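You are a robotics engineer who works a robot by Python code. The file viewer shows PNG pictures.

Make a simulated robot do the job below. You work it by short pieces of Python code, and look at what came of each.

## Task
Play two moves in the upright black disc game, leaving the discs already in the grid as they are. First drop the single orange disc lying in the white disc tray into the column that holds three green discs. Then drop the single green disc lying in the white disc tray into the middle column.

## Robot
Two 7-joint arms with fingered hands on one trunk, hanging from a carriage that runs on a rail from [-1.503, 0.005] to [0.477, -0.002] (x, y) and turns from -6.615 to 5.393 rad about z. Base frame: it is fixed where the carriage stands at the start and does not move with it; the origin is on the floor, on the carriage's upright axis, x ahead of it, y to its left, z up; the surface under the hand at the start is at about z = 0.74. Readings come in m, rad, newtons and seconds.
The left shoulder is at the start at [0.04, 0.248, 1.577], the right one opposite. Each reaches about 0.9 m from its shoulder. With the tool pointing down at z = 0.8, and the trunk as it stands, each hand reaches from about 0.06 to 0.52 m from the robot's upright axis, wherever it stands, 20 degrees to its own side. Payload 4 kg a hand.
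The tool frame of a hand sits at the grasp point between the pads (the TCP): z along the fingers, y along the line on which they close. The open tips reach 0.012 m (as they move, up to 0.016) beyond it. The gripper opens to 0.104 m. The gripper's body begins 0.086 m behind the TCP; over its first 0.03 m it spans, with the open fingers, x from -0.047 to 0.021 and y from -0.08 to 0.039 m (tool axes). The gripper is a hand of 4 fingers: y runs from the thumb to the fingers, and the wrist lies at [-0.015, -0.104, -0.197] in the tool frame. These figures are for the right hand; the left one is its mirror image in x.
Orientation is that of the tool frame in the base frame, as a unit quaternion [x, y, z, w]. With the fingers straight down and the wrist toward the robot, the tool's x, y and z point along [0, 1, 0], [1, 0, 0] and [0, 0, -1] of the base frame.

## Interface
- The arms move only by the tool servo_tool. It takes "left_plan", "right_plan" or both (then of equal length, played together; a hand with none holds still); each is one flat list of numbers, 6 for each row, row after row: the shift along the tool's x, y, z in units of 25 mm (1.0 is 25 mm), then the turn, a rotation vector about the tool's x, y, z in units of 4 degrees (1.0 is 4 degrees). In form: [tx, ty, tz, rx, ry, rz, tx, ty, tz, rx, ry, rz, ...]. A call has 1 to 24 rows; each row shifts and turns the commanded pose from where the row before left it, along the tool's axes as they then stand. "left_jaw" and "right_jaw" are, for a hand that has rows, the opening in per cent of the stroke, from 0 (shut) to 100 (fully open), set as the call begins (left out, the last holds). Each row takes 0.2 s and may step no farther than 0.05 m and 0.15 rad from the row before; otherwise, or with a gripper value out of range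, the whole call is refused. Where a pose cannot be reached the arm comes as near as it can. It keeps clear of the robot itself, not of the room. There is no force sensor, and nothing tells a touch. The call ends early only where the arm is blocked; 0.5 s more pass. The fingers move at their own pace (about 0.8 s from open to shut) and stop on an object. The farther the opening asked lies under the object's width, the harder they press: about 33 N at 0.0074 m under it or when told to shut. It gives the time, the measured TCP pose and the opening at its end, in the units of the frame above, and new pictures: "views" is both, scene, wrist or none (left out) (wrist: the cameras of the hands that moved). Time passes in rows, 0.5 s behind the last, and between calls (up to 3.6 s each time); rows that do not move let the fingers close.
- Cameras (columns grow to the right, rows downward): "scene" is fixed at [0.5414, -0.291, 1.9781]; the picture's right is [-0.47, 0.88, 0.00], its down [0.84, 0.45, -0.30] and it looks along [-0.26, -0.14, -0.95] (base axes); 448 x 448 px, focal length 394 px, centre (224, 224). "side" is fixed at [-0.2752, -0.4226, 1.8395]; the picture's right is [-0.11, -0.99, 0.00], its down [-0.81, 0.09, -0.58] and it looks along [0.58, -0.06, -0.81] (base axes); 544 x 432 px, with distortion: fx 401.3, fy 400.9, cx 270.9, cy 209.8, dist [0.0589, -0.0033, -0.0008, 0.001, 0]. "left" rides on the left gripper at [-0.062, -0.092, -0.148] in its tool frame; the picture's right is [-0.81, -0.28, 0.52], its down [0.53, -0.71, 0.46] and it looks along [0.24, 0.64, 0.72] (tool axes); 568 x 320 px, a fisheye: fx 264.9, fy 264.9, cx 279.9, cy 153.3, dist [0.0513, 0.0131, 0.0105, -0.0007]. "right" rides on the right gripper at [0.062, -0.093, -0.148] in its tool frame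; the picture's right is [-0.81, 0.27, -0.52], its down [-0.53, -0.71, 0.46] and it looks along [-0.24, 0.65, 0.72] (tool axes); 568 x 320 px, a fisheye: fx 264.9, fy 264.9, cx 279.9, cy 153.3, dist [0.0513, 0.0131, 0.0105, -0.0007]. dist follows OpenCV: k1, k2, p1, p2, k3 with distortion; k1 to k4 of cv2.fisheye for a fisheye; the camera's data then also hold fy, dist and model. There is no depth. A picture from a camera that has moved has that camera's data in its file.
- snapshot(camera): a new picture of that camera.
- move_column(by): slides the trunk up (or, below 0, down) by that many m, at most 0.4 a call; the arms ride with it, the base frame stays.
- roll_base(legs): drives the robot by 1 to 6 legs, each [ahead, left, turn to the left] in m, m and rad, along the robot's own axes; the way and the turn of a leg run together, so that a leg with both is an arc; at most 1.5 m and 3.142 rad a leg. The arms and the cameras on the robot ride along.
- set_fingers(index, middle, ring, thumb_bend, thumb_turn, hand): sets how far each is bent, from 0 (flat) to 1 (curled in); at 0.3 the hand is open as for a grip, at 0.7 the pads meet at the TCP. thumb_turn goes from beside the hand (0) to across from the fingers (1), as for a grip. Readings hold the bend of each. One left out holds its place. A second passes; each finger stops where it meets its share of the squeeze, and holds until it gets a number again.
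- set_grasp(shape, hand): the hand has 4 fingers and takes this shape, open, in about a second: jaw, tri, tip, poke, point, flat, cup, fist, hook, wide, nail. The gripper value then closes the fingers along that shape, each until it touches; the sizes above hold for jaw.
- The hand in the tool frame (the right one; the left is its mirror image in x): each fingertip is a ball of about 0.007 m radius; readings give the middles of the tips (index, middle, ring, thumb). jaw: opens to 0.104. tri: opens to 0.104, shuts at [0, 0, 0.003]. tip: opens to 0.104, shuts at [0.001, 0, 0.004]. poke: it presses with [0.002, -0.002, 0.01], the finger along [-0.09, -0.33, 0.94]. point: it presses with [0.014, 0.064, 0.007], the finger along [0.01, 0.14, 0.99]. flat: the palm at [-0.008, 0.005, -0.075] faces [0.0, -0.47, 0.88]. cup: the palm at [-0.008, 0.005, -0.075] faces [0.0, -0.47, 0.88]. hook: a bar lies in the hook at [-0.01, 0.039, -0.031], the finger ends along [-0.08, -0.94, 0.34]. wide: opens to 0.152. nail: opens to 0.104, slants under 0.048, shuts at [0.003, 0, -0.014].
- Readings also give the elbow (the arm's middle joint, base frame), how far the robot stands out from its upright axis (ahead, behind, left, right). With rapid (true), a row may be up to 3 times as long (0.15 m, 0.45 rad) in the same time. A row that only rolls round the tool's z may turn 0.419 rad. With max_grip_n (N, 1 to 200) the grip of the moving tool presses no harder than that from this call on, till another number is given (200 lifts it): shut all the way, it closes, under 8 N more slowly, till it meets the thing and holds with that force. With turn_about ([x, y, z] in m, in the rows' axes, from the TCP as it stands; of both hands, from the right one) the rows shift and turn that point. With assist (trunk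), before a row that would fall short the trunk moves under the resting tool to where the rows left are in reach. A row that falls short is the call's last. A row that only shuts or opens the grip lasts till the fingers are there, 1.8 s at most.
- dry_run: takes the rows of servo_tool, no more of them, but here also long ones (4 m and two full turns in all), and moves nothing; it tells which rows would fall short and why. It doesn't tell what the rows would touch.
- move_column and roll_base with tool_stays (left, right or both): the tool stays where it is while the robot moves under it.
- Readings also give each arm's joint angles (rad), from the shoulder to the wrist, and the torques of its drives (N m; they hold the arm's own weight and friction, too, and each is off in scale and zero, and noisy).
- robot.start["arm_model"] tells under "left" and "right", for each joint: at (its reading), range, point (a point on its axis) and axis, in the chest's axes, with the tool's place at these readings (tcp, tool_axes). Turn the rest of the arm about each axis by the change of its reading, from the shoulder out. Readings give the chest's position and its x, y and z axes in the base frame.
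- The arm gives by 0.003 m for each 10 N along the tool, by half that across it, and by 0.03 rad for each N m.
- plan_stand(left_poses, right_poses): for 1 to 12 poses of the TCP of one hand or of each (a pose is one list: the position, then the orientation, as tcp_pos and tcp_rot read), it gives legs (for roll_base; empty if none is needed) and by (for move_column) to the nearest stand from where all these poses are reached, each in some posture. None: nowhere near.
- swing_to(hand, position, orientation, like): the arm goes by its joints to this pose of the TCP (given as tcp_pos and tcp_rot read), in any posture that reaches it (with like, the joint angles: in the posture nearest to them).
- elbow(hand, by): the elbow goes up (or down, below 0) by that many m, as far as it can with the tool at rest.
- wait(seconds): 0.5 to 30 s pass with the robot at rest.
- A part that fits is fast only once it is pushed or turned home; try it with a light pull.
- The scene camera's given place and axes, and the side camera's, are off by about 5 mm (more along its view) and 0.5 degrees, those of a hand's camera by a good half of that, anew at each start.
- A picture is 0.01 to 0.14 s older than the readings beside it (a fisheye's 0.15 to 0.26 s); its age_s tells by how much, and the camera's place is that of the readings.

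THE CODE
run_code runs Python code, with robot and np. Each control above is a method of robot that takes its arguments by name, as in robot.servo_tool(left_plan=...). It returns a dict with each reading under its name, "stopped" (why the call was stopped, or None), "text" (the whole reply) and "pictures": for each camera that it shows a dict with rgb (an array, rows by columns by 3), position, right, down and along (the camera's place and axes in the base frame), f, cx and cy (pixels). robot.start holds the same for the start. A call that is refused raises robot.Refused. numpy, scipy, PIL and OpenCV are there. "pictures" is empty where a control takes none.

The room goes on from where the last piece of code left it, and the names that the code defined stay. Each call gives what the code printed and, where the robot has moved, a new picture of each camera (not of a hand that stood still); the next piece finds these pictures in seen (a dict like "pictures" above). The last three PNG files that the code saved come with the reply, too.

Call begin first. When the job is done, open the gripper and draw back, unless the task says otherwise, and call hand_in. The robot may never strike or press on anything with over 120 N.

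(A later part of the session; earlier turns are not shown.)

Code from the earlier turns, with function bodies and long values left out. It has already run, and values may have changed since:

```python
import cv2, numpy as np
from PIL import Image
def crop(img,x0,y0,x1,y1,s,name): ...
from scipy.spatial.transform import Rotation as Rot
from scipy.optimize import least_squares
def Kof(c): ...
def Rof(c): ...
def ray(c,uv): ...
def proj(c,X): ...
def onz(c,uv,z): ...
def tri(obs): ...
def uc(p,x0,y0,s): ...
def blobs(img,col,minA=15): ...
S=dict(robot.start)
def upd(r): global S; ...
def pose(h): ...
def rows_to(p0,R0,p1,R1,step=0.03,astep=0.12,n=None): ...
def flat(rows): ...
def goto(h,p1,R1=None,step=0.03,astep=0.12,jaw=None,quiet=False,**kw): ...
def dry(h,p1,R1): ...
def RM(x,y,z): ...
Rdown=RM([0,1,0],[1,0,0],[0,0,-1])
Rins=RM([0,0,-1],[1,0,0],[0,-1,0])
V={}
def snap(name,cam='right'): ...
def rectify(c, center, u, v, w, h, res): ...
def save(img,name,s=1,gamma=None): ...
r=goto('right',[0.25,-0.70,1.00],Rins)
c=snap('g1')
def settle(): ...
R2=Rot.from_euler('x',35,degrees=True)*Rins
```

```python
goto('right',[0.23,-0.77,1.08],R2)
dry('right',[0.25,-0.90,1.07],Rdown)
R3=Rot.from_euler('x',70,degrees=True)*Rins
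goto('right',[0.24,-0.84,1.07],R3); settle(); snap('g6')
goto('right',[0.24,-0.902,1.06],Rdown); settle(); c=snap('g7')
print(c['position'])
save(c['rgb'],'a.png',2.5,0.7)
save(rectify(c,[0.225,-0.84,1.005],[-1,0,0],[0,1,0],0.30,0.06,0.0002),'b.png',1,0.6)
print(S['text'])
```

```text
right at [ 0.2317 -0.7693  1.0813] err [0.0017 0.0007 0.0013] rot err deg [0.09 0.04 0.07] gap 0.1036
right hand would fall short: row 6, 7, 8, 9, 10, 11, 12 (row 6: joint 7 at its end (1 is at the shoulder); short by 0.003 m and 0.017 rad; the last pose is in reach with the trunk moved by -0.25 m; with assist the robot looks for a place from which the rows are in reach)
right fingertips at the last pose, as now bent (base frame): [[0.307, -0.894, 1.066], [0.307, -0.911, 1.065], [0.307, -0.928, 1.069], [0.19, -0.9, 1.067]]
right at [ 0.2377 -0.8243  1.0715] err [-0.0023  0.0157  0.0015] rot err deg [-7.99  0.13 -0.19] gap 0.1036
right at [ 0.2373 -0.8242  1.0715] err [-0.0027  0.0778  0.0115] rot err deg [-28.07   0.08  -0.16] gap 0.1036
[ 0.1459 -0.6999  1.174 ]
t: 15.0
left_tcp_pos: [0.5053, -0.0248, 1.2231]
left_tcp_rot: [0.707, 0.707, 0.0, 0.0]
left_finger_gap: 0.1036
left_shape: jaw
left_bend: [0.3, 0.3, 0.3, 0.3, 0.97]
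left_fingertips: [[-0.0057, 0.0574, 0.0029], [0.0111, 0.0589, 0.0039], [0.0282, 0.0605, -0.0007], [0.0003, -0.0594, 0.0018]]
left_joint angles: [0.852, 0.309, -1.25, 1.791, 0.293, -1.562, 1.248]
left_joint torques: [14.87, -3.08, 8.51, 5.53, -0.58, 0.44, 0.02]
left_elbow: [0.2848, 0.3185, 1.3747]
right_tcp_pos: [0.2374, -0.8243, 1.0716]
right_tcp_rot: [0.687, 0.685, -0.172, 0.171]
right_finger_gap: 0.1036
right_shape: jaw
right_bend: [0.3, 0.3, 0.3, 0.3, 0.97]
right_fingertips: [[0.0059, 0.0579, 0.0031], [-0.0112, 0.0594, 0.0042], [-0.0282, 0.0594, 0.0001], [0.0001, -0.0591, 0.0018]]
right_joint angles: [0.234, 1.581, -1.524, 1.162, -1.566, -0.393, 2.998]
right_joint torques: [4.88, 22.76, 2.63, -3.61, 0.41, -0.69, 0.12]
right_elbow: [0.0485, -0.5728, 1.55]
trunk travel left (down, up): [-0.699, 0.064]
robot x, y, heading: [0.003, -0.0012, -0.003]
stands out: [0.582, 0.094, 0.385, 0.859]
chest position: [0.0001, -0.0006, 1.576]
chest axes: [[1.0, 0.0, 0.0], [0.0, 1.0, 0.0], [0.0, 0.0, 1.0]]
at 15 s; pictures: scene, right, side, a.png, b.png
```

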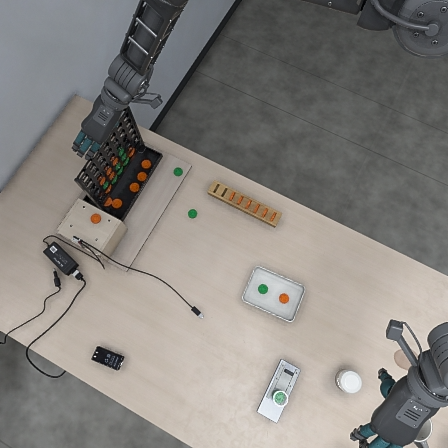

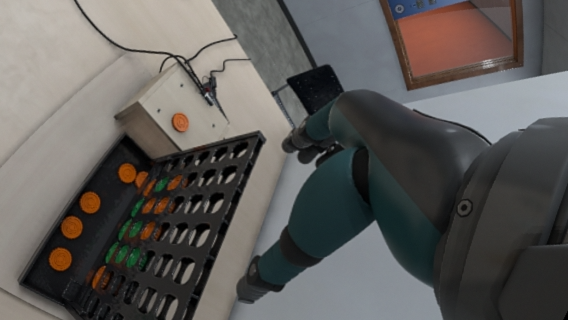

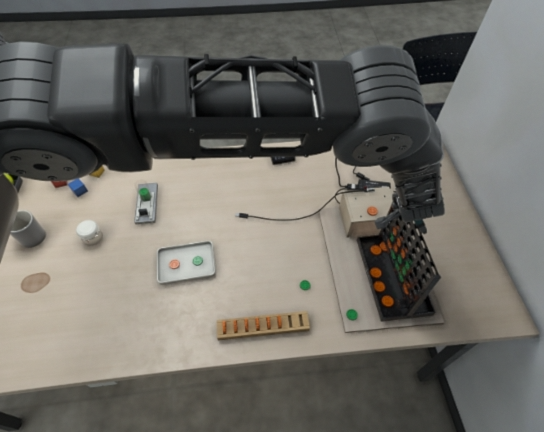

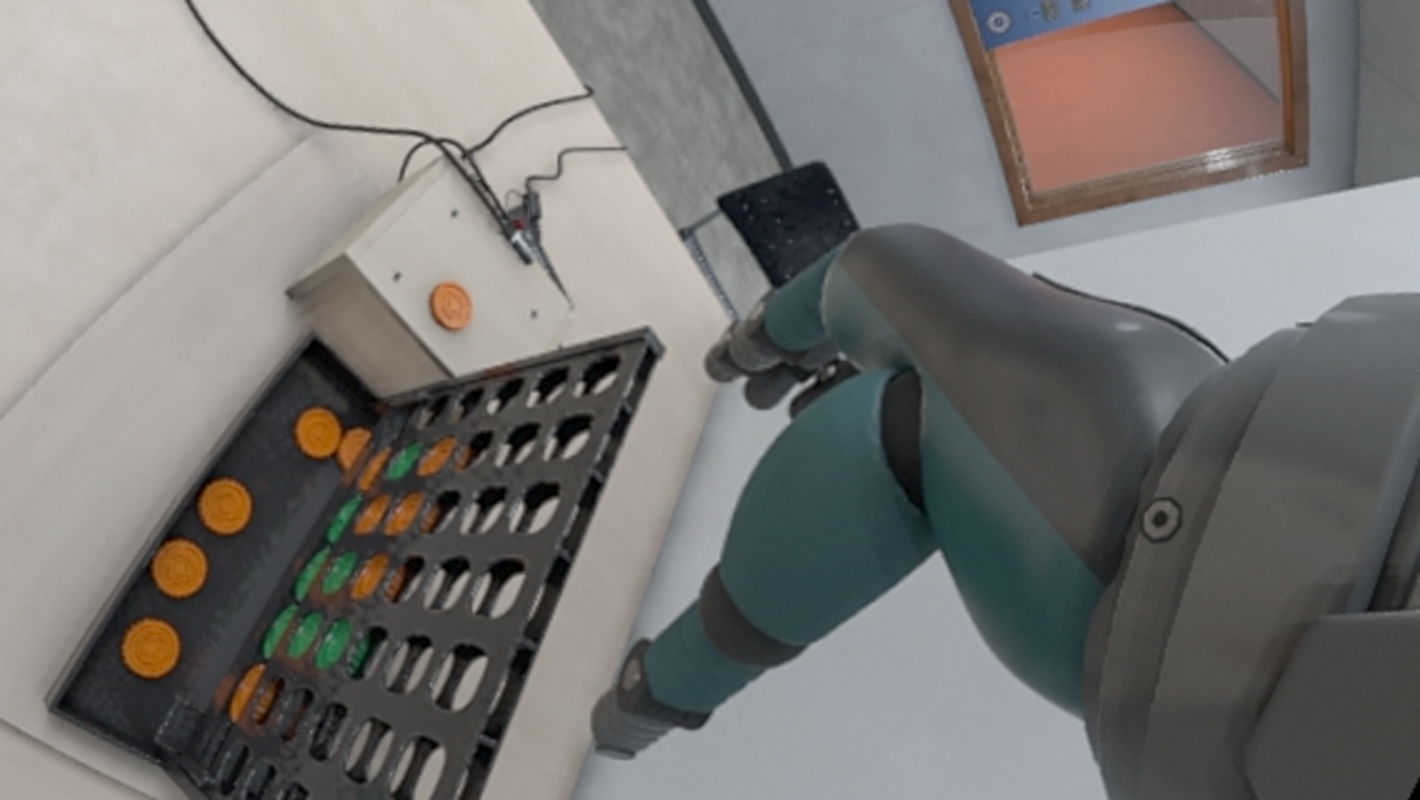

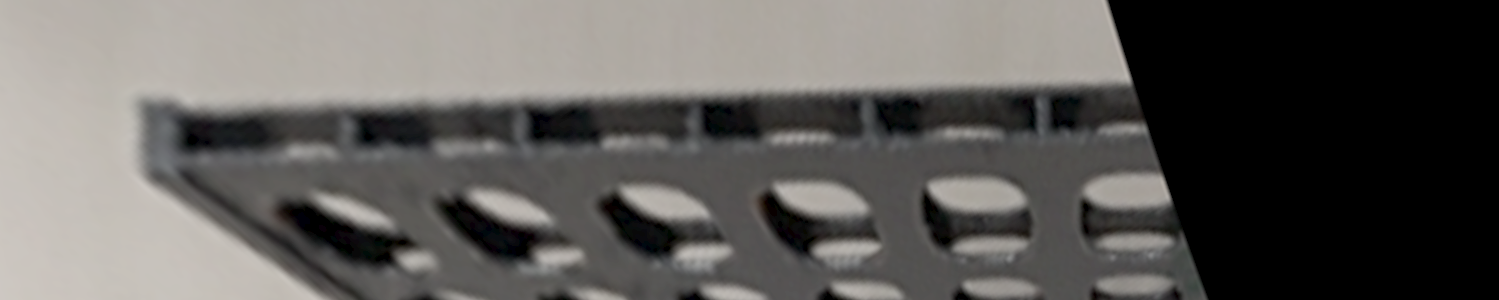

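```python
goto('right',[0.25,-0.72,1.13],R2)
r=upd(robot.move_column(by=-0.2,tool_stays='right'))
print(r['text'])
dry('right',[0.25,-0.90,1.08],Rdown)
Rz=Rot.from_euler('z',-35,degrees=True)*Rdown
dry('right',[0.25,-0.93,1.08],Rz)
```

```text
right at [ 0.2497 -0.7191  1.1303] err [-0.0003  0.0009  0.0003] rot err deg [ 0.09  0.03 -0.29] gap 0.1036
t: 20.1
left_tcp_pos: [0.5058, -0.0264, 1.0231]
left_tcp_rot: [0.707, 0.707, 0.0, 0.0]
left_finger_gap: 0.1036
left_shape: jaw
left_bend: [0.3, 0.3, 0.3, 0.3, 0.97]
left_fingertips: [[-0.0057, 0.0574, 0.0029], [0.0111, 0.0589, 0.0039], [0.0282, 0.0605, -0.0007], [0.0003, -0.0594, 0.0018]]
left_joint angles: [0.85, 0.309, -1.251, 1.789, 0.29, -1.557, 1.25]
left_joint torques: [15.1, -3.6, 8.14, 4.84, -0.61, 0.47, -0.08]
left_elbow: [0.2829, 0.3195, 1.1751]
right_tcp_pos: [0.2495, -0.7182, 1.1308]
right_tcp_rot: [0.629, 0.626, -0.326, 0.325]
right_finger_gap: 0.1036
right_shape: jaw
right_bend: [0.3, 0.3, 0.3, 0.3, 0.97]
right_fingertips: [[0.0059, 0.0579, 0.0031], [-0.0112, 0.0594, 0.0042], [-0.0282, 0.0594, 0.0001], [0.0001, -0.0591, 0.0018]]
right_joint angles: [0.339, 2.304, -1.388, 2.22, -0.36, -0.749, 1.527]
right_joint torques: [1.5, 15.69, 3.47, -2.05, -0.26, -0.94, 0.15]
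right_elbow: [-0.0201, -0.5078, 1.5642]
trunk travel left (down, up): [-0.499, 0.264]
robot x, y, heading: [0.003, -0.0012, -0.003]
stands out: [0.582, 0.094, 0.385, 0.746]
chest position: [0.0013, -0.0005, 1.3774]
chest axes: [[1.0, 0.0, 0.0001], [0.0, 1.0, -0.0001], [-0.0001, 0.0001, 1.0]]
right hand would fall short: row 12 (row 12: the arm is stretched; short by 0.003 m and 0.017 rad; the last pose is in reach with the trunk moved by -0.05 m; with assist the robot looks for a place from which the rows are in reach)
right fingertips at the last pose, as now bent (base frame): [[0.309, -0.895, 1.076], [0.31, -0.912, 1.075], [0.31, -0.929, 1.079], [0.192, -0.901, 1.077]]
every row is in reach
right fingertips at the last pose, as now bent (base frame): [[0.302, -0.96, 1.077], [0.293, -0.974, 1.075], [0.283, -0.988, 1.079], [0.203, -0.897, 1.077]]
at 20 s; pictures: scene, right, left, side
```

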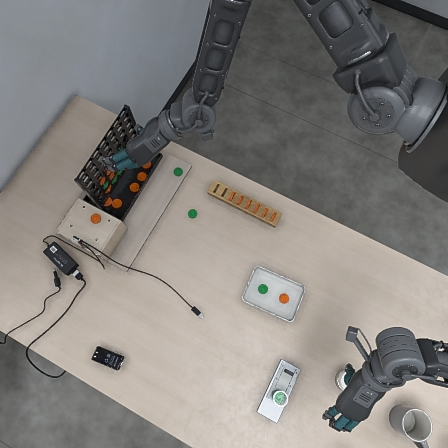

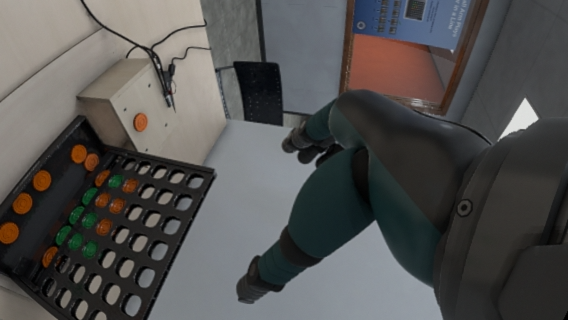

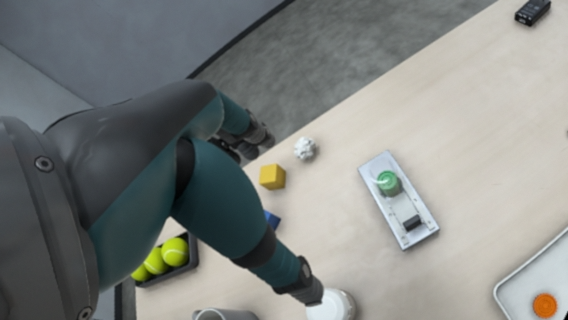

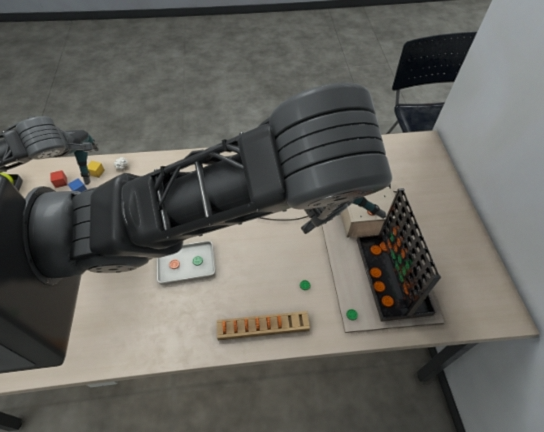

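```python
Rz=Rot.from_euler('z',-25,degrees=True)*Rdown
r=dry('right',[0.21,-0.935,1.10],Rz)
if 'every row' in r['text']:
    goto('right',[0.21,-0.935,1.10],Rz); settle(); snap('g8')
    goto('right',[0.21,-0.935,1.055],Rz); settle(); c=snap('g9')
    print(c['position'])
    save(c['rgb'],'a.png',2.5,0.7)
    save(rectify(c,[0.225,-0.84,1.005],[-1,0,0],[0,1,0],0.30,0.06,0.0002),'b.png',1,0.6)
print(S['text'])
```

```text
every row is in reach
right fingertips at the last pose, as now bent (base frame): [[0.266, -0.955, 1.096], [0.26, -0.971, 1.095], [0.253, -0.986, 1.099], [0.157, -0.911, 1.097]]
right at [ 0.2121 -0.9356  1.099 ] err [ 0.0021 -0.0006 -0.001 ] rot err deg [-0.04 -0.16  0.25] gap 0.1036
right at [ 0.2091 -0.9354  1.0554] err [-0.0009 -0.0004  0.0004] rot err deg [ 0.16 -0.04  0.09] gap 0.1036
[ 0.1517 -0.8404  1.2043]
t: 24.4
left_tcp_pos: [0.5057, -0.0264, 1.0226]
left_tcp_rot: [0.707, 0.707, 0.0, 0.0]
left_finger_gap: 0.1036
left_shape: jaw
left_bend: [0.3, 0.3, 0.3, 0.3, 0.97]
left_fingertips: [[-0.0057, 0.0574, 0.0029], [0.0111, 0.0589, 0.0039], [0.0282, 0.0605, -0.0007], [0.0003, -0.0594, 0.0018]]
left_joint angles: [0.85, 0.309, -1.25, 1.789, 0.291, -1.56, 1.248]
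left_joint torques: [15.57, -3.41, 8.66, 4.96, -0.58, 0.46, -0.02]
left_elbow: [0.2869, 0.3174, 1.1729]
right_tcp_pos: [0.2095, -0.9353, 1.0556]
right_tcp_rot: [0.843, 0.538, 0.001, -0.001]
right_finger_gap: 0.1036
right_shape: jaw
right_bend: [0.3, 0.3, 0.3, 0.3, 0.97]
right_fingertips: [[0.0059, 0.0579, 0.0031], [-0.0112, 0.0594, 0.0042], [-0.0282, 0.0594, 0.0001], [0.0001, -0.0591, 0.0018]]
right_joint angles: [0.681, 1.611, -1.719, 0.482, 0.084, 0.876, 1.883]
right_joint torques: [3.85, 21.54, 2.81, -5.22, 0.77, -0.18, 0.15]
right_elbow: [0.0471, -0.5753, 1.3597]
trunk travel left (down, up): [-0.499, 0.264]
robot x, y, heading: [0.003, -0.0012, -0.003]
stands out: [0.582, 0.094, 0.385, 0.997]
chest position: [-0.0001, 0.0007, 1.3761]
chest axes: [[1.0, 0.0, 0.0], [0.0, 1.0, 0.0], [0.0, 0.0, 1.0]]
at 24 s; pictures: scene, right, side, a.png, b.png
```

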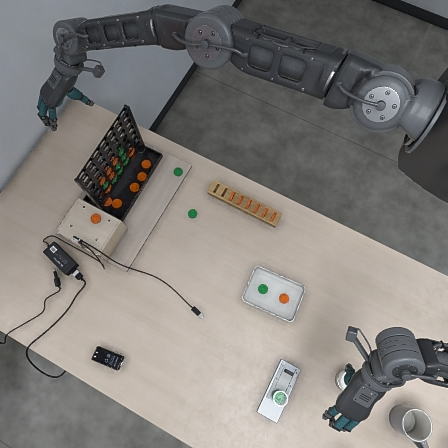

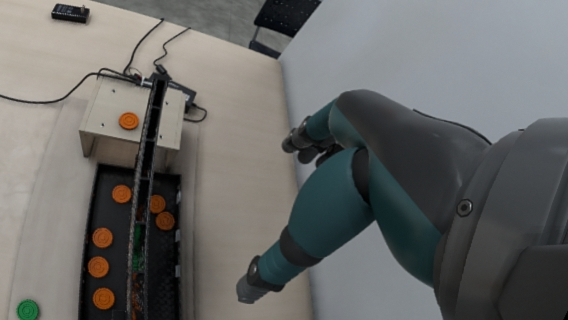

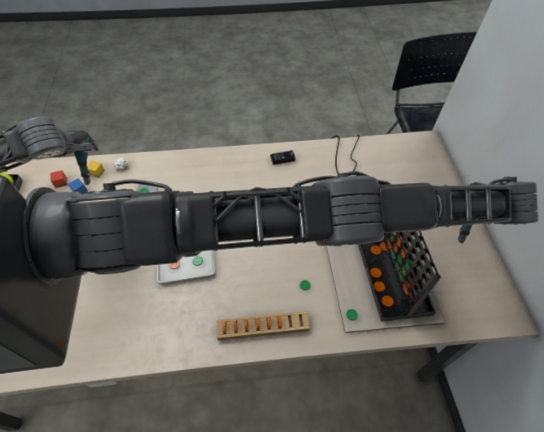

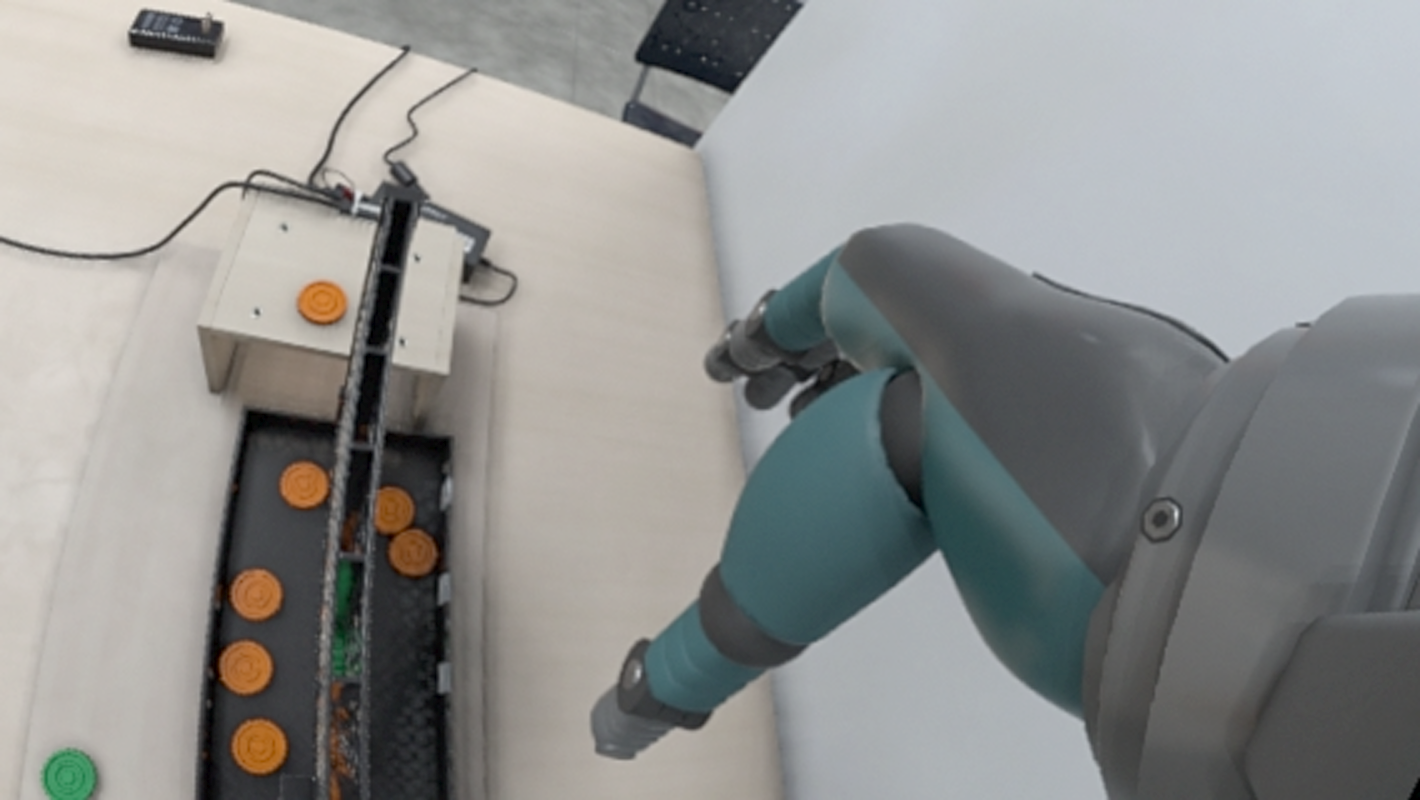

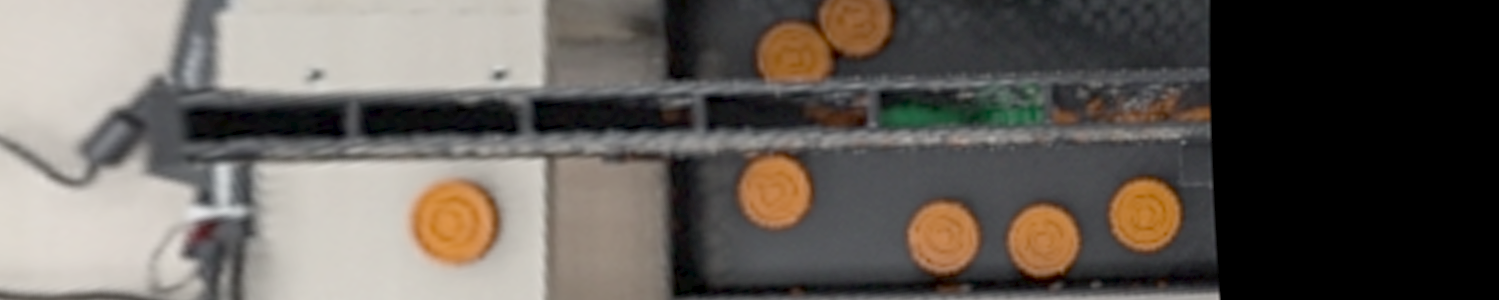

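```python
Ra=Rot.from_euler('z',-60,degrees=True)*Rdown
r=dry('right',[0.14,-0.96,1.07],Ra)
if 'every row' in r['text']:
    goto('right',[0.14,-0.96,1.07],Ra); settle(); c=snap('g10'); print(c['position'])
Rb=Rot.from_euler('z',-45,degrees=True)*Rdown
r=dry('right',[0.18,-0.88,1.07],Rb)
if 'every row' in r['text']:
    goto('right',[0.18,-0.88,1.07],Rb); settle(); c=snap('g11'); print(c['position'])
Rc=Rot.from_euler('x',55,degrees=True)*Rins
r=dry('right',[0.20,-0.84,1.06],Rc)
if 'every row' in r['text']:
    goto('right',[0.20,-0.84,1.06],Rc); settle(); c=snap('g12'); print(c['position'])
goto('right',[0.22,-0.74,1.08],Rc); settle(); c=snap('g13')
ks=[k for k in ['g10','g11','g12','g13'] if k in V]
ims=[V[k]['rgb'][:,:380] for k in ks]
while len(ims)<4: ims.append(ims[-1]*0)
save(np.vstack([np.hstack(ims[:2]),np.hstack(ims[2:])]),'a.png',2,0.7)
```

```text
every row is in reach
right fingertips at the last pose, as now bent (base frame): [[0.174, -1.007, 1.066], [0.16, -1.016, 1.065], [0.145, -1.024, 1.069], [0.111, -0.908, 1.067]]
right at [ 0.1389 -0.9591  1.0701] err [-0.0011  0.0009  0.0001] rot err deg [ 0.31 -0.27 -0.45] gap 0.1036
[ 0.1481 -0.8488  1.2185]
every row is in reach
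right fingertips at the last pose, as now bent (base frame): [[0.226, -0.917, 1.066], [0.215, -0.93, 1.065], [0.203, -0.942, 1.069], [0.139, -0.838, 1.067]]
right at [ 0.1828 -0.8791  1.0695] err [ 0.0028  0.0009 -0.0005] rot err deg [-0.15  0.06  0.28] gap 0.1036
[ 0.1601 -0.7703  1.2175]
every row is in reach
right fingertips at the last pose, as now bent (base frame): [[0.257, -0.838, 1.052], [0.258, -0.852, 1.061], [0.258, -0.864, 1.074], [0.14, -0.842, 1.057]]
right at [ 0.199  -0.8419  1.0586] err [-0.001  -0.0019 -0.0014] rot err deg [-0.33  0.21 -0.15] gap 0.1036
[ 0.1073 -0.7043  1.1447]
right at [ 0.2205 -0.7392  1.0814] err [0.0005 0.0008 0.0014] rot err deg [-0.05  0.28 -0.17] gap 0.1036
at 33 s; pictures: scene, right, side, a.png
```

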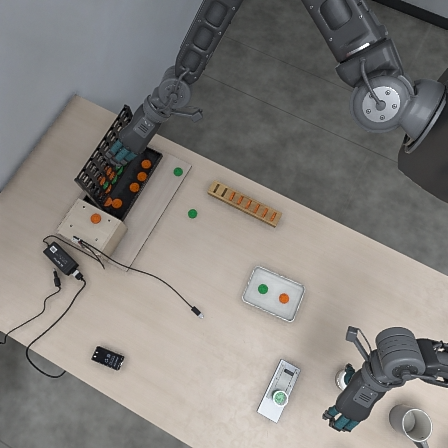

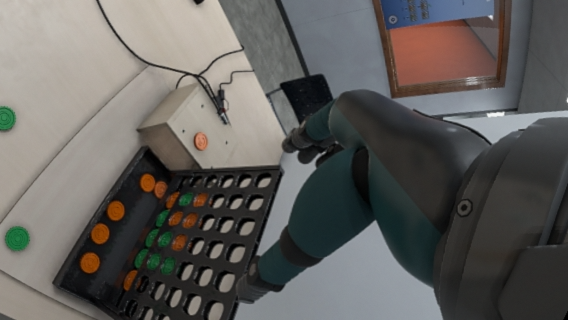

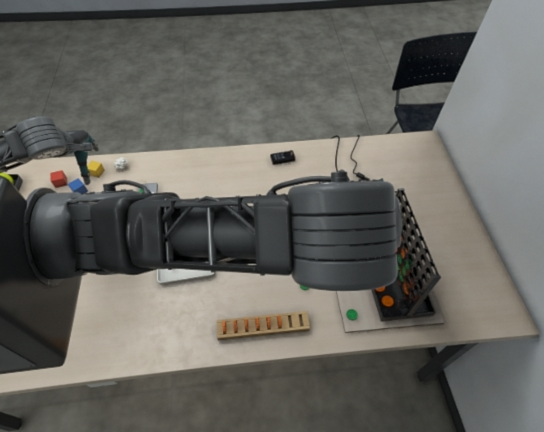

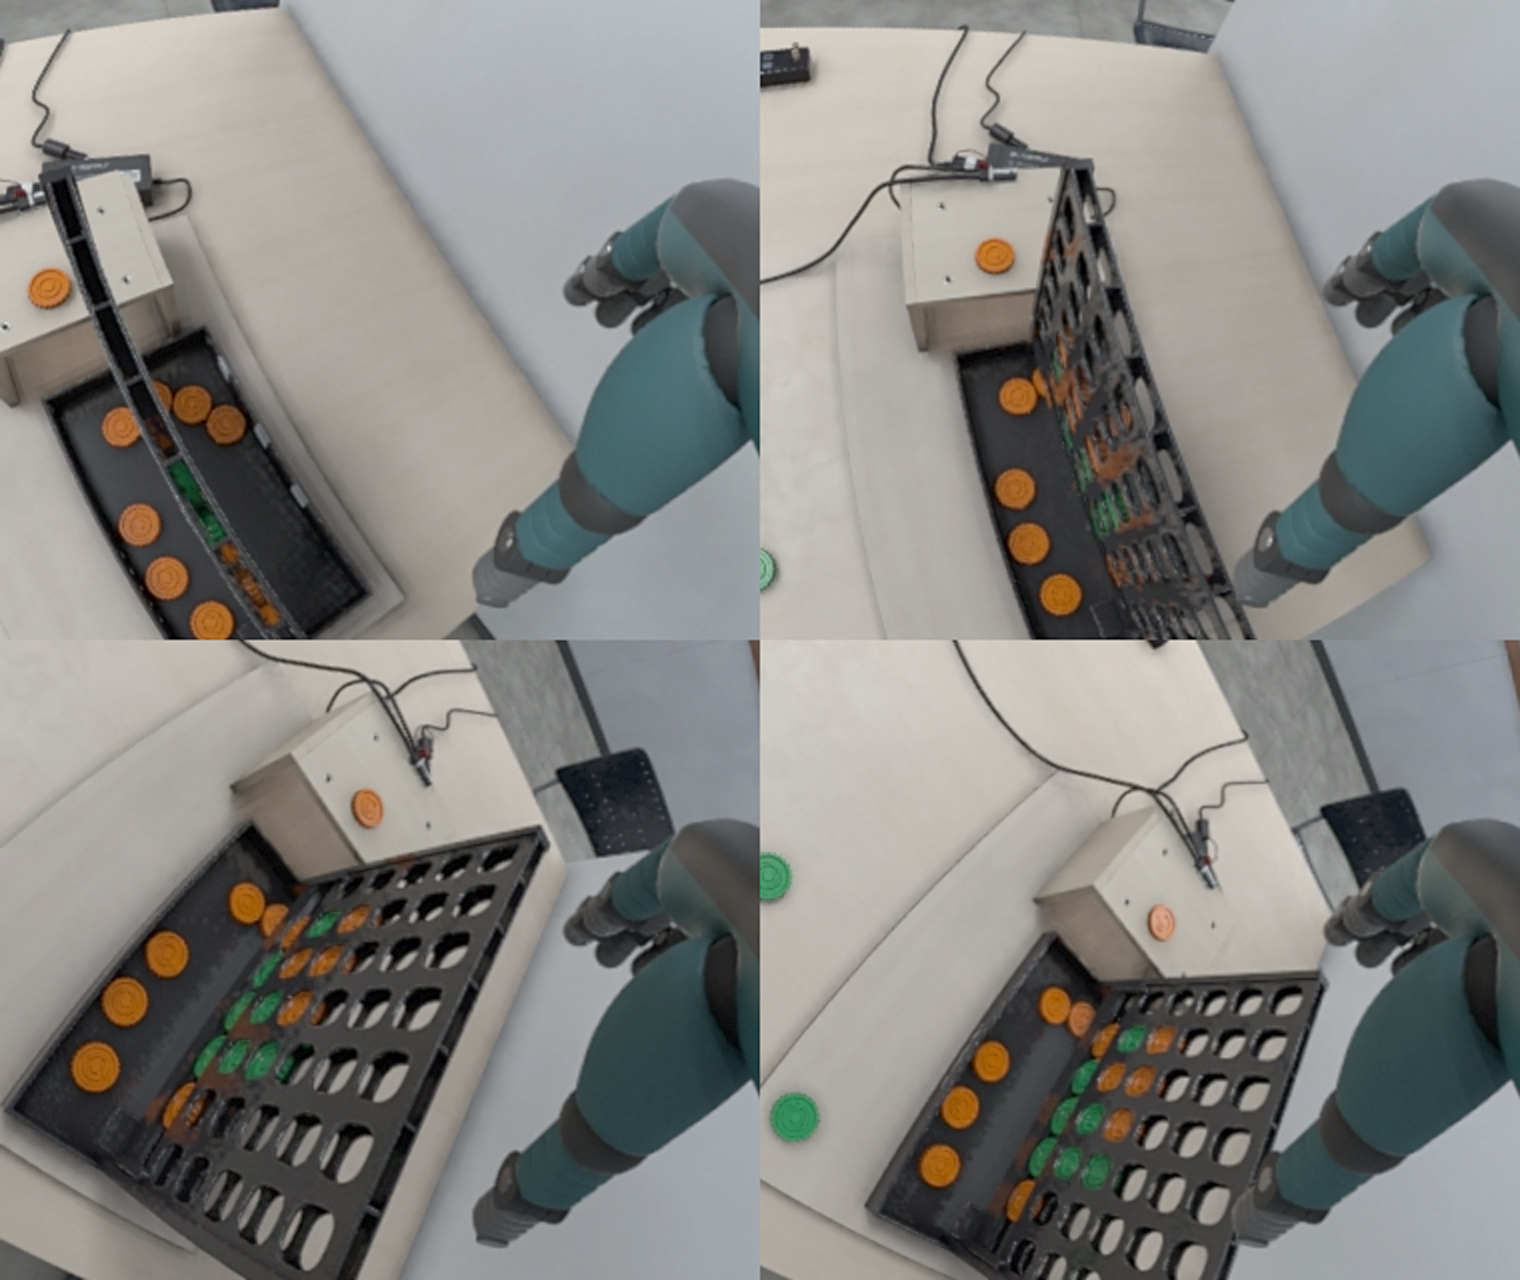

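```python
def cam_adj(c,d,e=None):
    # d: mount correction in camera frame (t[3], rotvec[3]); e: per view correction
    if e is not None: d=d+e
    R=Rot.from_matrix(Rof(c)).as_matrix(); R2_=R@Rot.from_rotvec(d[3:]).as_matrix()
    o={k:c[k] for k in ('f','cx','cy','fy','dist','model','rgb') if k in c}
    o['position']=c['position']+R@d[:3]; o['right'],o['down'],o['along']=R2_[:,0],R2_[:,1],R2_[:,2]
    return o
def gR(g): return Rot.from_euler('zxy',[g[3],g[4],g[5]])
def gpt(g,i,j):  # i column -3..3 (positive = +x), j rows below the top row
    return np.array(g[:3])+gR(g).apply(np.c_[np.array(i)*g[6],0*np.array(i),-np.array(j)*g[7]])
g=np.array([0.217,-0.8465,0.985,0.019,0,0,0.035,0.0312])
occupied={(2,4),(2,3),(1,4),(1,3),(0,4),(0,3),(-1,4),(-1,3)}
def up(img,s=4): return cv2.resize(img,None,fx=s,fy=s,interpolation=cv2.INTER_CUBIC)
def hole_obs(c,g,tol=6):
    s=4; G=up(cv2.cvtColor(c['rgb'],cv2.COLOR_RGB2GRAY).astype(np.float32),s)
    sat=up(cv2.cvtColor(c['rgb'],cv2.COLOR_RGB2HSV)[...,1].astype(np.float32),s)
    m=((G>92)&(sat<70)).astype(np.uint8)
    m=cv2.morphologyEx(m,cv2.MORPH_OPEN,np.ones((7,7),np.uint8))
    n,l,st,ce=cv2.connectedComponentsWithStats(m)
    out=[]
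    for i in range(-3,4):
        for j in range(5):
            if (i,j) in occupied: continue
            X=gpt(g,[i],[j])[0]; d=X-c['position']; d/=np.linalg.norm(d)
            if abs(d[1])<0.72: continue
            q=proj(c,X)[0]
            if not(0<q[0]<567 and 0<q[1]<319): continue
            k=l[int(q[1]*s+2),int(q[0]*s+2)]
            if k==0 or st[k,4]>30*30*16 or st[k,4]<30*16: continue
            x,y,w,h,_=st[k]
            if x<4 or y<4 or y+h>320*s-4: continue
            ys,xs=np.nonzero(l[y:y+h,x:x+w]==k)
            u=np.c_[(xs+x+.5)/s-.5,(ys+y+.5)/s-.5]
            # centroid on the grid plane
            pts=cv2.fisheye.undistortPoints(u.reshape(-1,1,2),Kof(c),np.array(c['dist'],float)).reshape(-1,2)
            D=np.c_[pts,np.ones(len(pts))]@Rof(c).T; nrm=gR(g).apply([0,1,0])
            t=((X-c['position'])@nrm)/(D@nrm); Q=c['position']+D*t[:,None]
            rr=np.linalg.norm(Q-c['position'],axis=1); wgt=rr**3
            Qc=(Q*wgt[:,None]).sum(0)/wgt.sum(); uv=proj(c,Qc)[0]
            if np.linalg.norm(uv-q)<tol: out.append((i,j,uv))
    return out
def disc_blob(c,X,col,tol=8):
    s=4; q=proj(c,X)[0]
    if not(3<q[0]<564 and 3<q[1]<316): return None
    I=c['rgb'].astype(np.float32)
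    sco=(I[...,0]-I[...,2])/(I.sum(2)+30) if col=='o' else (I[...,1]-I[...,0])/(I.sum(2)+30)
    U=up(sco,s); qi=(int(q[1]*s+2),int(q[0]*s+2))
    v=np.median(U[max(0,qi[0]-8):qi[0]+8,max(0,qi[1]-8):qi[1]+8])
    if v<0.12: return None
    n,l,st,ce=cv2.connectedComponentsWithStats((U>0.55*v).astype(np.uint8)); k=l[qi]
    if k==0: return None
    x,y,w,h,a=st[k]
    if x<4 or y<4 or y+h>320*s-4: return None
    uv=(ce[k]+.5)/s-.5
    cnt=cv2.findContours((l==k).astype(np.uint8),cv2.RETR_EXTERNAL,cv2.CHAIN_APPROX_NONE)[0][0]
    if len(cnt)<10: return None
    el=cv2.fitEllipse(cnt); 
    dist=np.linalg.norm(X-c['position']); exp=0.031/dist*265*s
    if not(0.8<max(el[1])/exp<1.35) or a/(np.pi*el[1][0]*el[1][1]/4)<0.95: return None
    if np.linalg.norm(uv-q)>tol: return None
    return (np.array(el[0])+.5)/s-.5
c=V['g9']
L0=[onz(c,(128.5,120.5),0.847)]+[onz(c,p,0.762) for p in [(102,237.5),(98,267),(103.5,298)]]+[onz(c,(27.5,310),0.757)]
Lcol='oooog'
print(np.array(L0))
names=[k for k in V if k.startswith('g') and k!='g6']
HO={k:hole_obs(V[k],g) for k in names}
DO={k:[(n,disc_blob(V[k],X,Lcol[n])) for n,X in enumerate(L0)] for k in names}
DO={k:[(n,u) for n,u in v if u is not None] for k,v in DO.items()}
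for k in names: print(k,len(HO[k]),[n for n,u in DO[k]])
def ba(names,HO,DO,g0,L0,TO={}):
    nl=len(L0)
    def unpack(x): return x[:8],x[8:14],x[14:14+3*nl].reshape(-1,3),x[14+3*nl:14+3*nl+6*len(names)].reshape(-1,6),x[-1]
    def res(x,split=False):
        g,d,L,E,top=unpack(x); r=[];parts={}
        for k,e in zip(names,E):
            c=cam_adj(V[k],d,e); rr=[]
            if HO.get(k):
                rr.append((proj(c,gpt(g,[h[0] for h in HO[k]],[h[1] for h in HO[k]]))-np.array([h[2] for h in HO[k]])).ravel()/0.4)
            if DO.get(k):
                rr.append((proj(c,L[[n for n,u in DO[k]]])-np.array([u for n,u in DO[k]])).ravel()/0.3)
            if TO.get(k):
                rr.append((proj(c,gpt(g,[h[0] for h in TO[k]],[-top/g[7] for h in TO[k]]))-np.array([h[1] for h in TO[k]])).ravel()/0.4)
            if rr: parts[k]=np.concatenate(rr); r+=rr
            r.append(e[:3]/0.0005); r.append(e[3:]/0.0015)
        r.append(d[:3]/0.003); r.append(d[3:]/0.006); r.append(g[4:6]/0.01); r.append([(top-0.02)/0.01])
        return parts if split else np.concatenate(r)
    x0=np.r_[g0,np.zeros(6),np.ravel(L0),np.zeros(6*len(names)),0.02]
    s=least_squares(res,x0,loss='soft_l1',x_scale=0.001)
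    cov=np.linalg.inv(s.jac.T@s.jac); sdv=np.sqrt(np.diag(cov))
    g,d,L,E,top=unpack(s.x)
    print('g',g,'+-',sdv[:8]); print('d',d,'+-',sdv[8:14]); print(L); print('top',top,sdv[-1])
    for (k,v),e in zip(res(s.x,True).items(),E): print(k,round(np.sqrt((v**2).mean()),2),e*1000)
    return g,d,L,dict(zip(names,E)),top
g,dR,L,E,top=ba(names,HO,DO,g,L0)
```

```text
[[ 0.3887 -0.8137  0.847 ]
 [ 0.2278 -0.8006  0.762 ]
 [ 0.183  -0.7996  0.762 ]
 [ 0.1389 -0.811   0.762 ]
 [ 0.1116 -0.7041  0.757 ]]
g0 19 [0]
g1 17 [0, 1]
g2 25 [0, 1, 2]
g3 21 []
g4 18 [0]
g5 20 [0, 1, 2]
g7 0 [0, 1, 2, 3]
g8 0 [0, 1, 2, 3]
g9 0 [0, 1, 2, 3]
g10 0 [0, 1, 2]
g11 0 [0, 1, 2, 3]
g12 0 [0, 1, 2, 3]
g13 6 [0, 1, 2, 3, 4]
g [ 0.221  -0.8499  0.9808  0.0211  0.0046  0.0051  0.0355  0.0317] +- [0.0013 0.0007 0.0007 0.0029 0.0048 0.0032 0.0002 0.0002]
d [ 0.003  -0.0013  0.0035 -0.0025 -0.0078  0.0022] +- [0.0016 0.0014 0.0016 0.0023 0.0038 0.0032]
[[ 0.3918 -0.8134  0.8439]
 [ 0.2292 -0.7991  0.7621]
 [ 0.185  -0.7977  0.7626]
 [ 0.14   -0.8096  0.7596]
 [ 0.1216 -0.6584  0.9446]]
top 0.02 0.01
g0 2.22 [ 2.8525 -4.0571 -7.3686  8.221   0.4855  4.0215]
g1 0.38 [ 0.3889  0.1444 -0.0195 -0.1309  0.5043 -0.7545]
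g2 1.17 [ 0.3971 -0.1167  0.6257 -1.3581 -0.1826  0.7816]
g3 0.35 [-0.718  -0.2119 -0.0201  0.6637 -0.6578  0.1228]
g4 0.45 [-1.8675  0.0132  0.9357 -0.5537 -0.7157 -0.187 ]
g5 0.54 [ 0.0677  1.1585 -0.1912 -0.3264  0.5023 -0.7905]
g7 0.24 [-0.1397  0.271  -0.2362 -0.8915 -1.1089 -0.6658]
g8 0.18 [-0.0916 -0.0456 -0.0779 -0.1085 -0.4909  0.4886]
g9 0.28 [-0.2954 -0.1618 -0.2436  0.039  -2.1773  1.2631]
g10 0.23 [ 0.0275 -0.0203  0.1199 -0.0736  0.4555  0.2375]
g11 0.22 [ 0.2123  0.0852  0.1649  0.1311  1.1415 -0.8671]
g12 0.48 [ 0.1305  0.1003 -0.0091  0.2806  0.3619 -1.1277]
g13 0.35 [-0.0976 -0.041   0.2109  0.2568  0.673   0.0643]
at 33 s; pictures: none, as the robot has not moved
```

```python
names=[k for k in names if k!='g0']
L0=list(L[:4])
DO={k:[(n,u) for n,u in v if n<4] for k,v in DO.items()}
g,dR,L,E,top=ba(names,HO,DO,g,L0)
def topview(c,g,top,w=0.28,h=0.03,res=0.0002):
    R=gR(g); return rectify(c,g[:3]+R.apply([0,0,top]),R.apply([-1,0,0]),R.apply([0,1,0]),w,h,res)
ims=[]
for k in ['g7','g8','g9','g10','g11','g12']:
    im=topview(cam_adj(V[k],dR,E[k]),g,0.0205); im=(255*(im/255.)**0.6).astype(np.uint8)
    for i in np.arange(-3.5,4):
        x=int(700-i*g[6]/0.0002); cv2.line(im,(x,0),(x,25),(255,0,0),1); cv2.line(im,(x,125),(x,150),(255,0,0),1)
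    for x in range(0,1400,40): cv2.line(im,(x,75),(x+5,75),(0,255,255),1)
    ims.append(im)
save(np.vstack(ims),'a.png')
ims=[]
for k in ['g3','g4']:
    R=gR(g); im=rectify(cam_adj(V[k],dR,E[k]),g[:3]+R.apply([0,0.0065,0.0]),R.apply([-1,0,0]),R.apply([0,0,-1]),0.28,0.07,0.0002)
    for z in [0.02]:
        for x in range(0,1400,40): cv2.line(im,(x,int(175-z/0.0002)),(x+10,int(175-z/0.0002)),(255,0,0),1)
    ims.append(im)
save(np.vstack(ims),'b.png',1,0.7)
```

```text
g [ 0.2218 -0.8494  0.9802  0.0214 -0.0014  0.0052  0.0357  0.0318] +- [0.0013 0.0007 0.0007 0.003  0.0045 0.0031 0.0002 0.0002]
d [ 0.0014 -0.003   0.0019 -0.0031 -0.0032 -0.0017] +- [0.0014 0.0014 0.0015 0.0023 0.0033 0.003 ]
[[ 0.3935 -0.8131  0.8422]
 [ 0.2297 -0.7992  0.7604]
 [ 0.1853 -0.7979  0.7609]
 [ 0.1401 -0.8099  0.758 ]]
top 0.02 0.01
g1 0.34 [ 0.7112 -0.1101 -0.1961  0.5127  0.7736 -0.1952]
g2 1.16 [ 0.6712 -0.1903  0.1624 -0.9567 -0.0164  1.3222]
g3 0.35 [-0.1526 -0.139  -0.2265  0.5633 -0.1077  0.1477]
g4 0.44 [-0.9944 -0.1514  0.8724 -0.2238 -0.5243  0.2589]
g5 0.57 [ 0.1508  1.0327 -0.1634 -0.2482  0.4987 -1.0173]
g7 0.23 [-0.1463  0.2844 -0.2161 -0.906  -1.1016 -0.735 ]
g8 0.21 [-0.0656 -0.0743 -0.0758 -0.0498 -0.3877  0.6186]
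g9 0.31 [-0.2605 -0.1274 -0.2025 -0.0738 -1.6015  1.2275]
g10 0.16 [ 0.0643 -0.1123  0.1185  0.293   0.536   0.3776]
g11 0.26 [ 0.1345  0.0869  0.1673  0.1264  0.804  -0.7585]
g12 0.47 [ 0.1692  0.1814  0.0193  0.0584  0.5365 -1.4998]
g13 0.38 [-0.28   -0.1482  0.1794  0.5512 -0.0797  0.0461]
at 33 s; pictures: a.png, b.png
```

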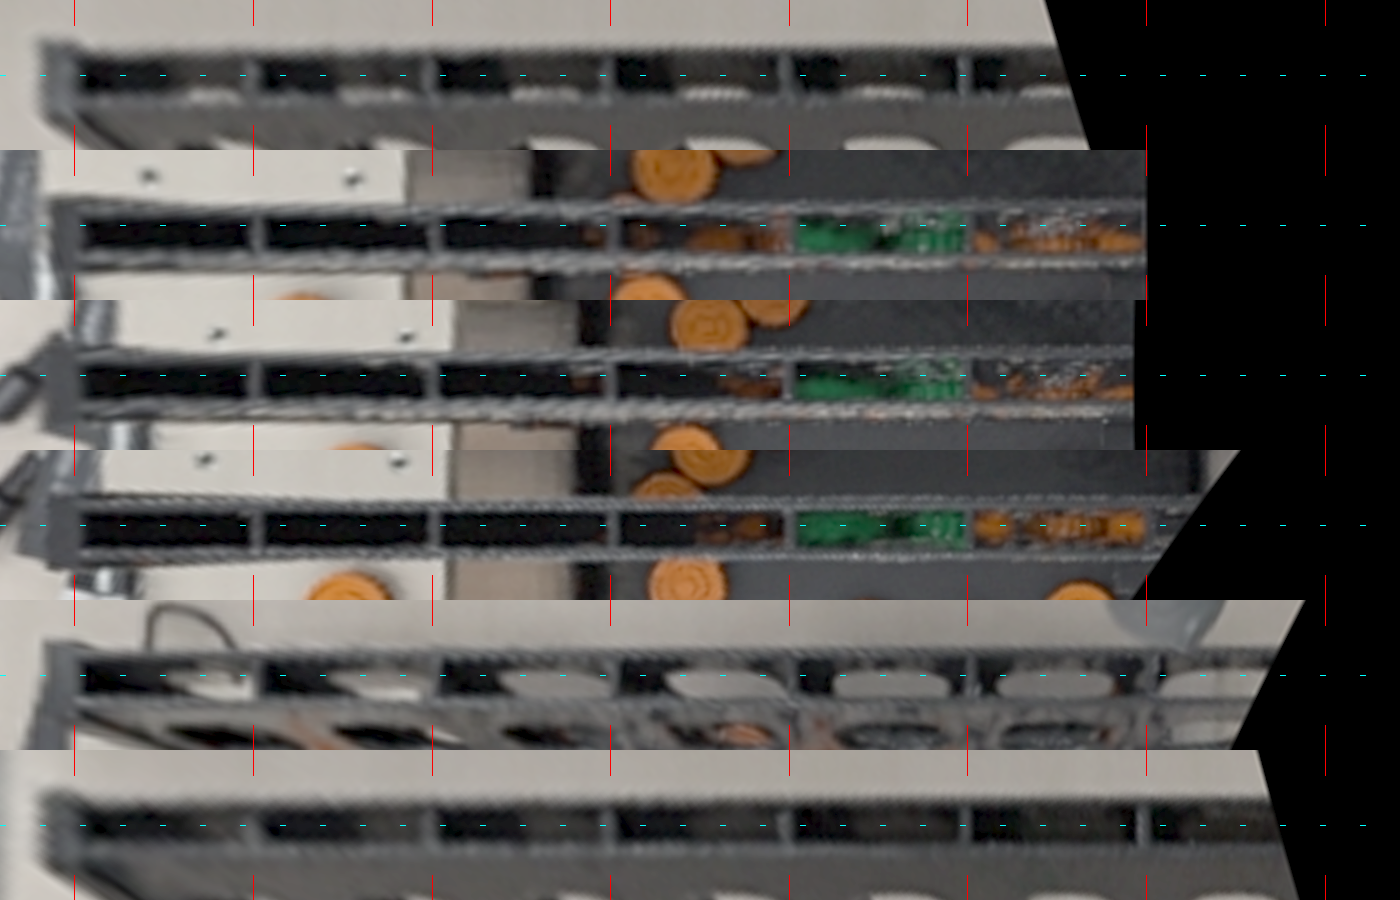

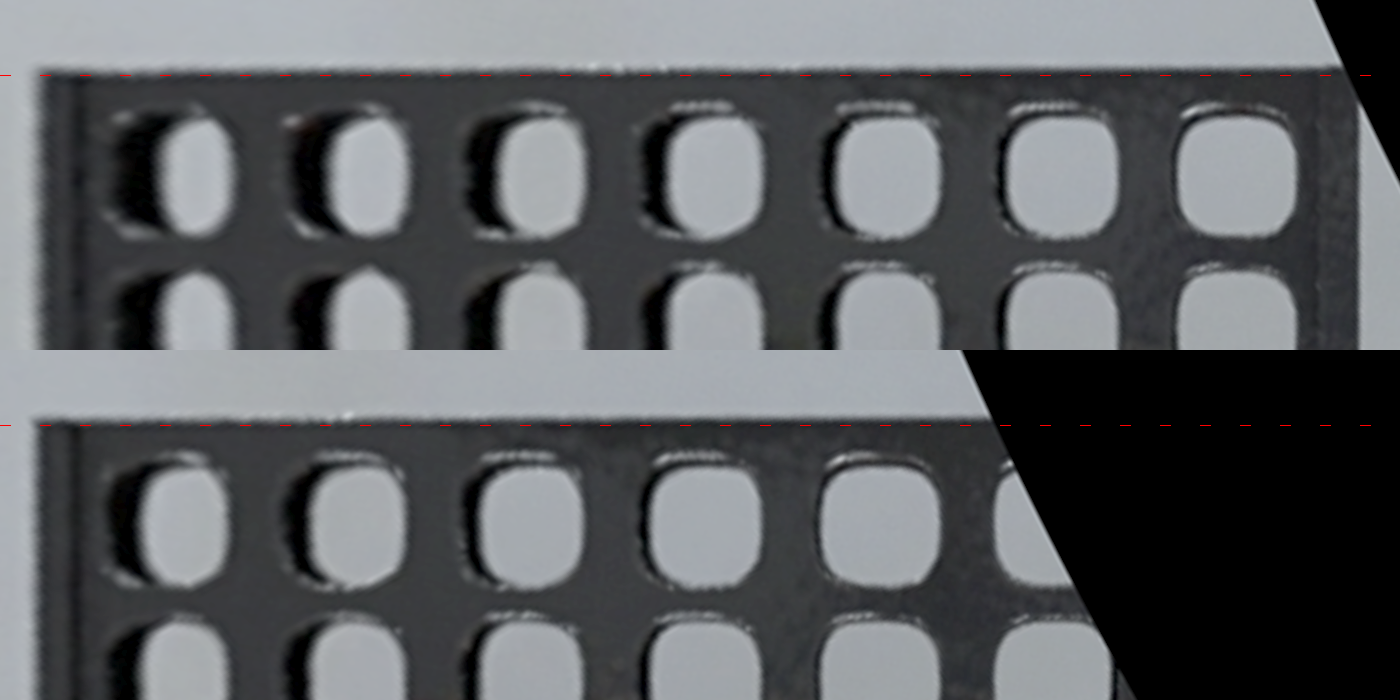

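```python
pk={'g7':(0,[(251,73),(431,73),(608,74),(786,75),(964,75)]),
'g8':(150,[(257,233),(437,233),(613,233),(790,234),(969,235)]),
'g9':(300,[(256,381),(435,380),(612,380),(790,381),(969,382)]),
'g10':(450,[(257,528),(435,528),(612,528),(790,528),(970,528),(1149,530)]),
'g11':(600,[(256,677),(438,677),(615,677),(793,677),(971,678),(1153,678)]),
'g12':(750,[(253,824),(432,824),(610,824),(787,824),(966,825),(1144,825)])}
TO={}
for k,(o,l) in pk.items():
    c=cam_adj(V[k],dR,E[k]); TO[k]=[]
    for n,(x,y) in enumerate(l):
        X=g[:3]+gR(g).apply([-(x+.5-700)*0.0002,(y-o+.5-75)*0.0002,0.0205])
        TO[k].append((2.5-n,proj(c,X)[0]))
# drop outliers
for k in names:
    c=cam_adj(V[k],dR,E[k])
    HO[k]=[h for h in HO[k] if np.linalg.norm(proj(c,gpt(g,[h[0]],[h[1]]))[0]-h[2])<0.8]
g,dR,L,E,top=ba(names,HO,DO,g,list(L),TO)
for i in (-1,0): print(i,gpt(g,[i],[-top/g[7]]))
dry('right',[0.326,-0.235,0.95],Rdown)
```

```text
g [ 0.2206 -0.8481  0.9803  0.0205 -0.0022  0.0059  0.0355  0.0316] +- [0.001  0.0005 0.0005 0.0019 0.0037 0.0017 0.0002 0.0002]
d [ 0.0005 -0.0029  0.0017 -0.0038 -0.0015 -0.0035] +- [0.0008 0.001  0.0012 0.0013 0.0017 0.0025]
[[ 0.3922 -0.813   0.8426]
 [ 0.2288 -0.7993  0.761 ]
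 [ 0.1845 -0.798   0.7615]
 [ 0.1394 -0.8101  0.7576]]
top 0.021074810994884383 0.000506089961886007
g1 0.33 [ 0.9266  0.0492 -0.2763  0.0315  0.471  -0.3677]
g2 0.77 [ 0.8009 -0.0984  0.406  -0.9984  0.1721  0.7737]
g3 0.33 [ 0.1781 -0.2111 -0.2892  0.6937  0.2207  0.0825]
g4 0.46 [-0.682  -0.0019  0.5318 -0.4159 -0.6919  0.0989]
g5 0.45 [-0.123   0.9968 -0.1333 -0.5321  0.37   -0.7289]
g7 0.46 [-0.7429  0.4941 -0.5231 -0.6279 -0.5696 -0.3067]
g8 0.59 [ 0.9138 -0.1394  0.1143 -0.02   -1.9346  1.0398]
g9 0.44 [ 0.1328 -0.147  -0.1113  0.0485 -2.4564  1.2523]
g10 0.46 [-0.0531 -0.0036 -0.0369  0.8272  0.8953  0.3148]
g11 0.57 [-0.1951 -0.2165  0.4627 -0.0053  1.1793 -1.4901]
g12 0.41 [ 0.0365  0.0082 -0.3083  0.3267  0.6019 -1.6303]
g13 0.54 [-1.0237 -0.1492  0.3763  0.3962  0.0837  0.297 ]
-1 [[ 0.1853 -0.8487  1.0016]]
0 [[ 0.2208 -0.848   1.0014]]
every row is in reach
right fingertips at the last pose, as now bent (base frame): [[0.384, -0.229, 0.947], [0.385, -0.246, 0.946], [0.385, -0.263, 0.95], [0.267, -0.235, 0.947]]
at 33 s; pictures: scene, side
```

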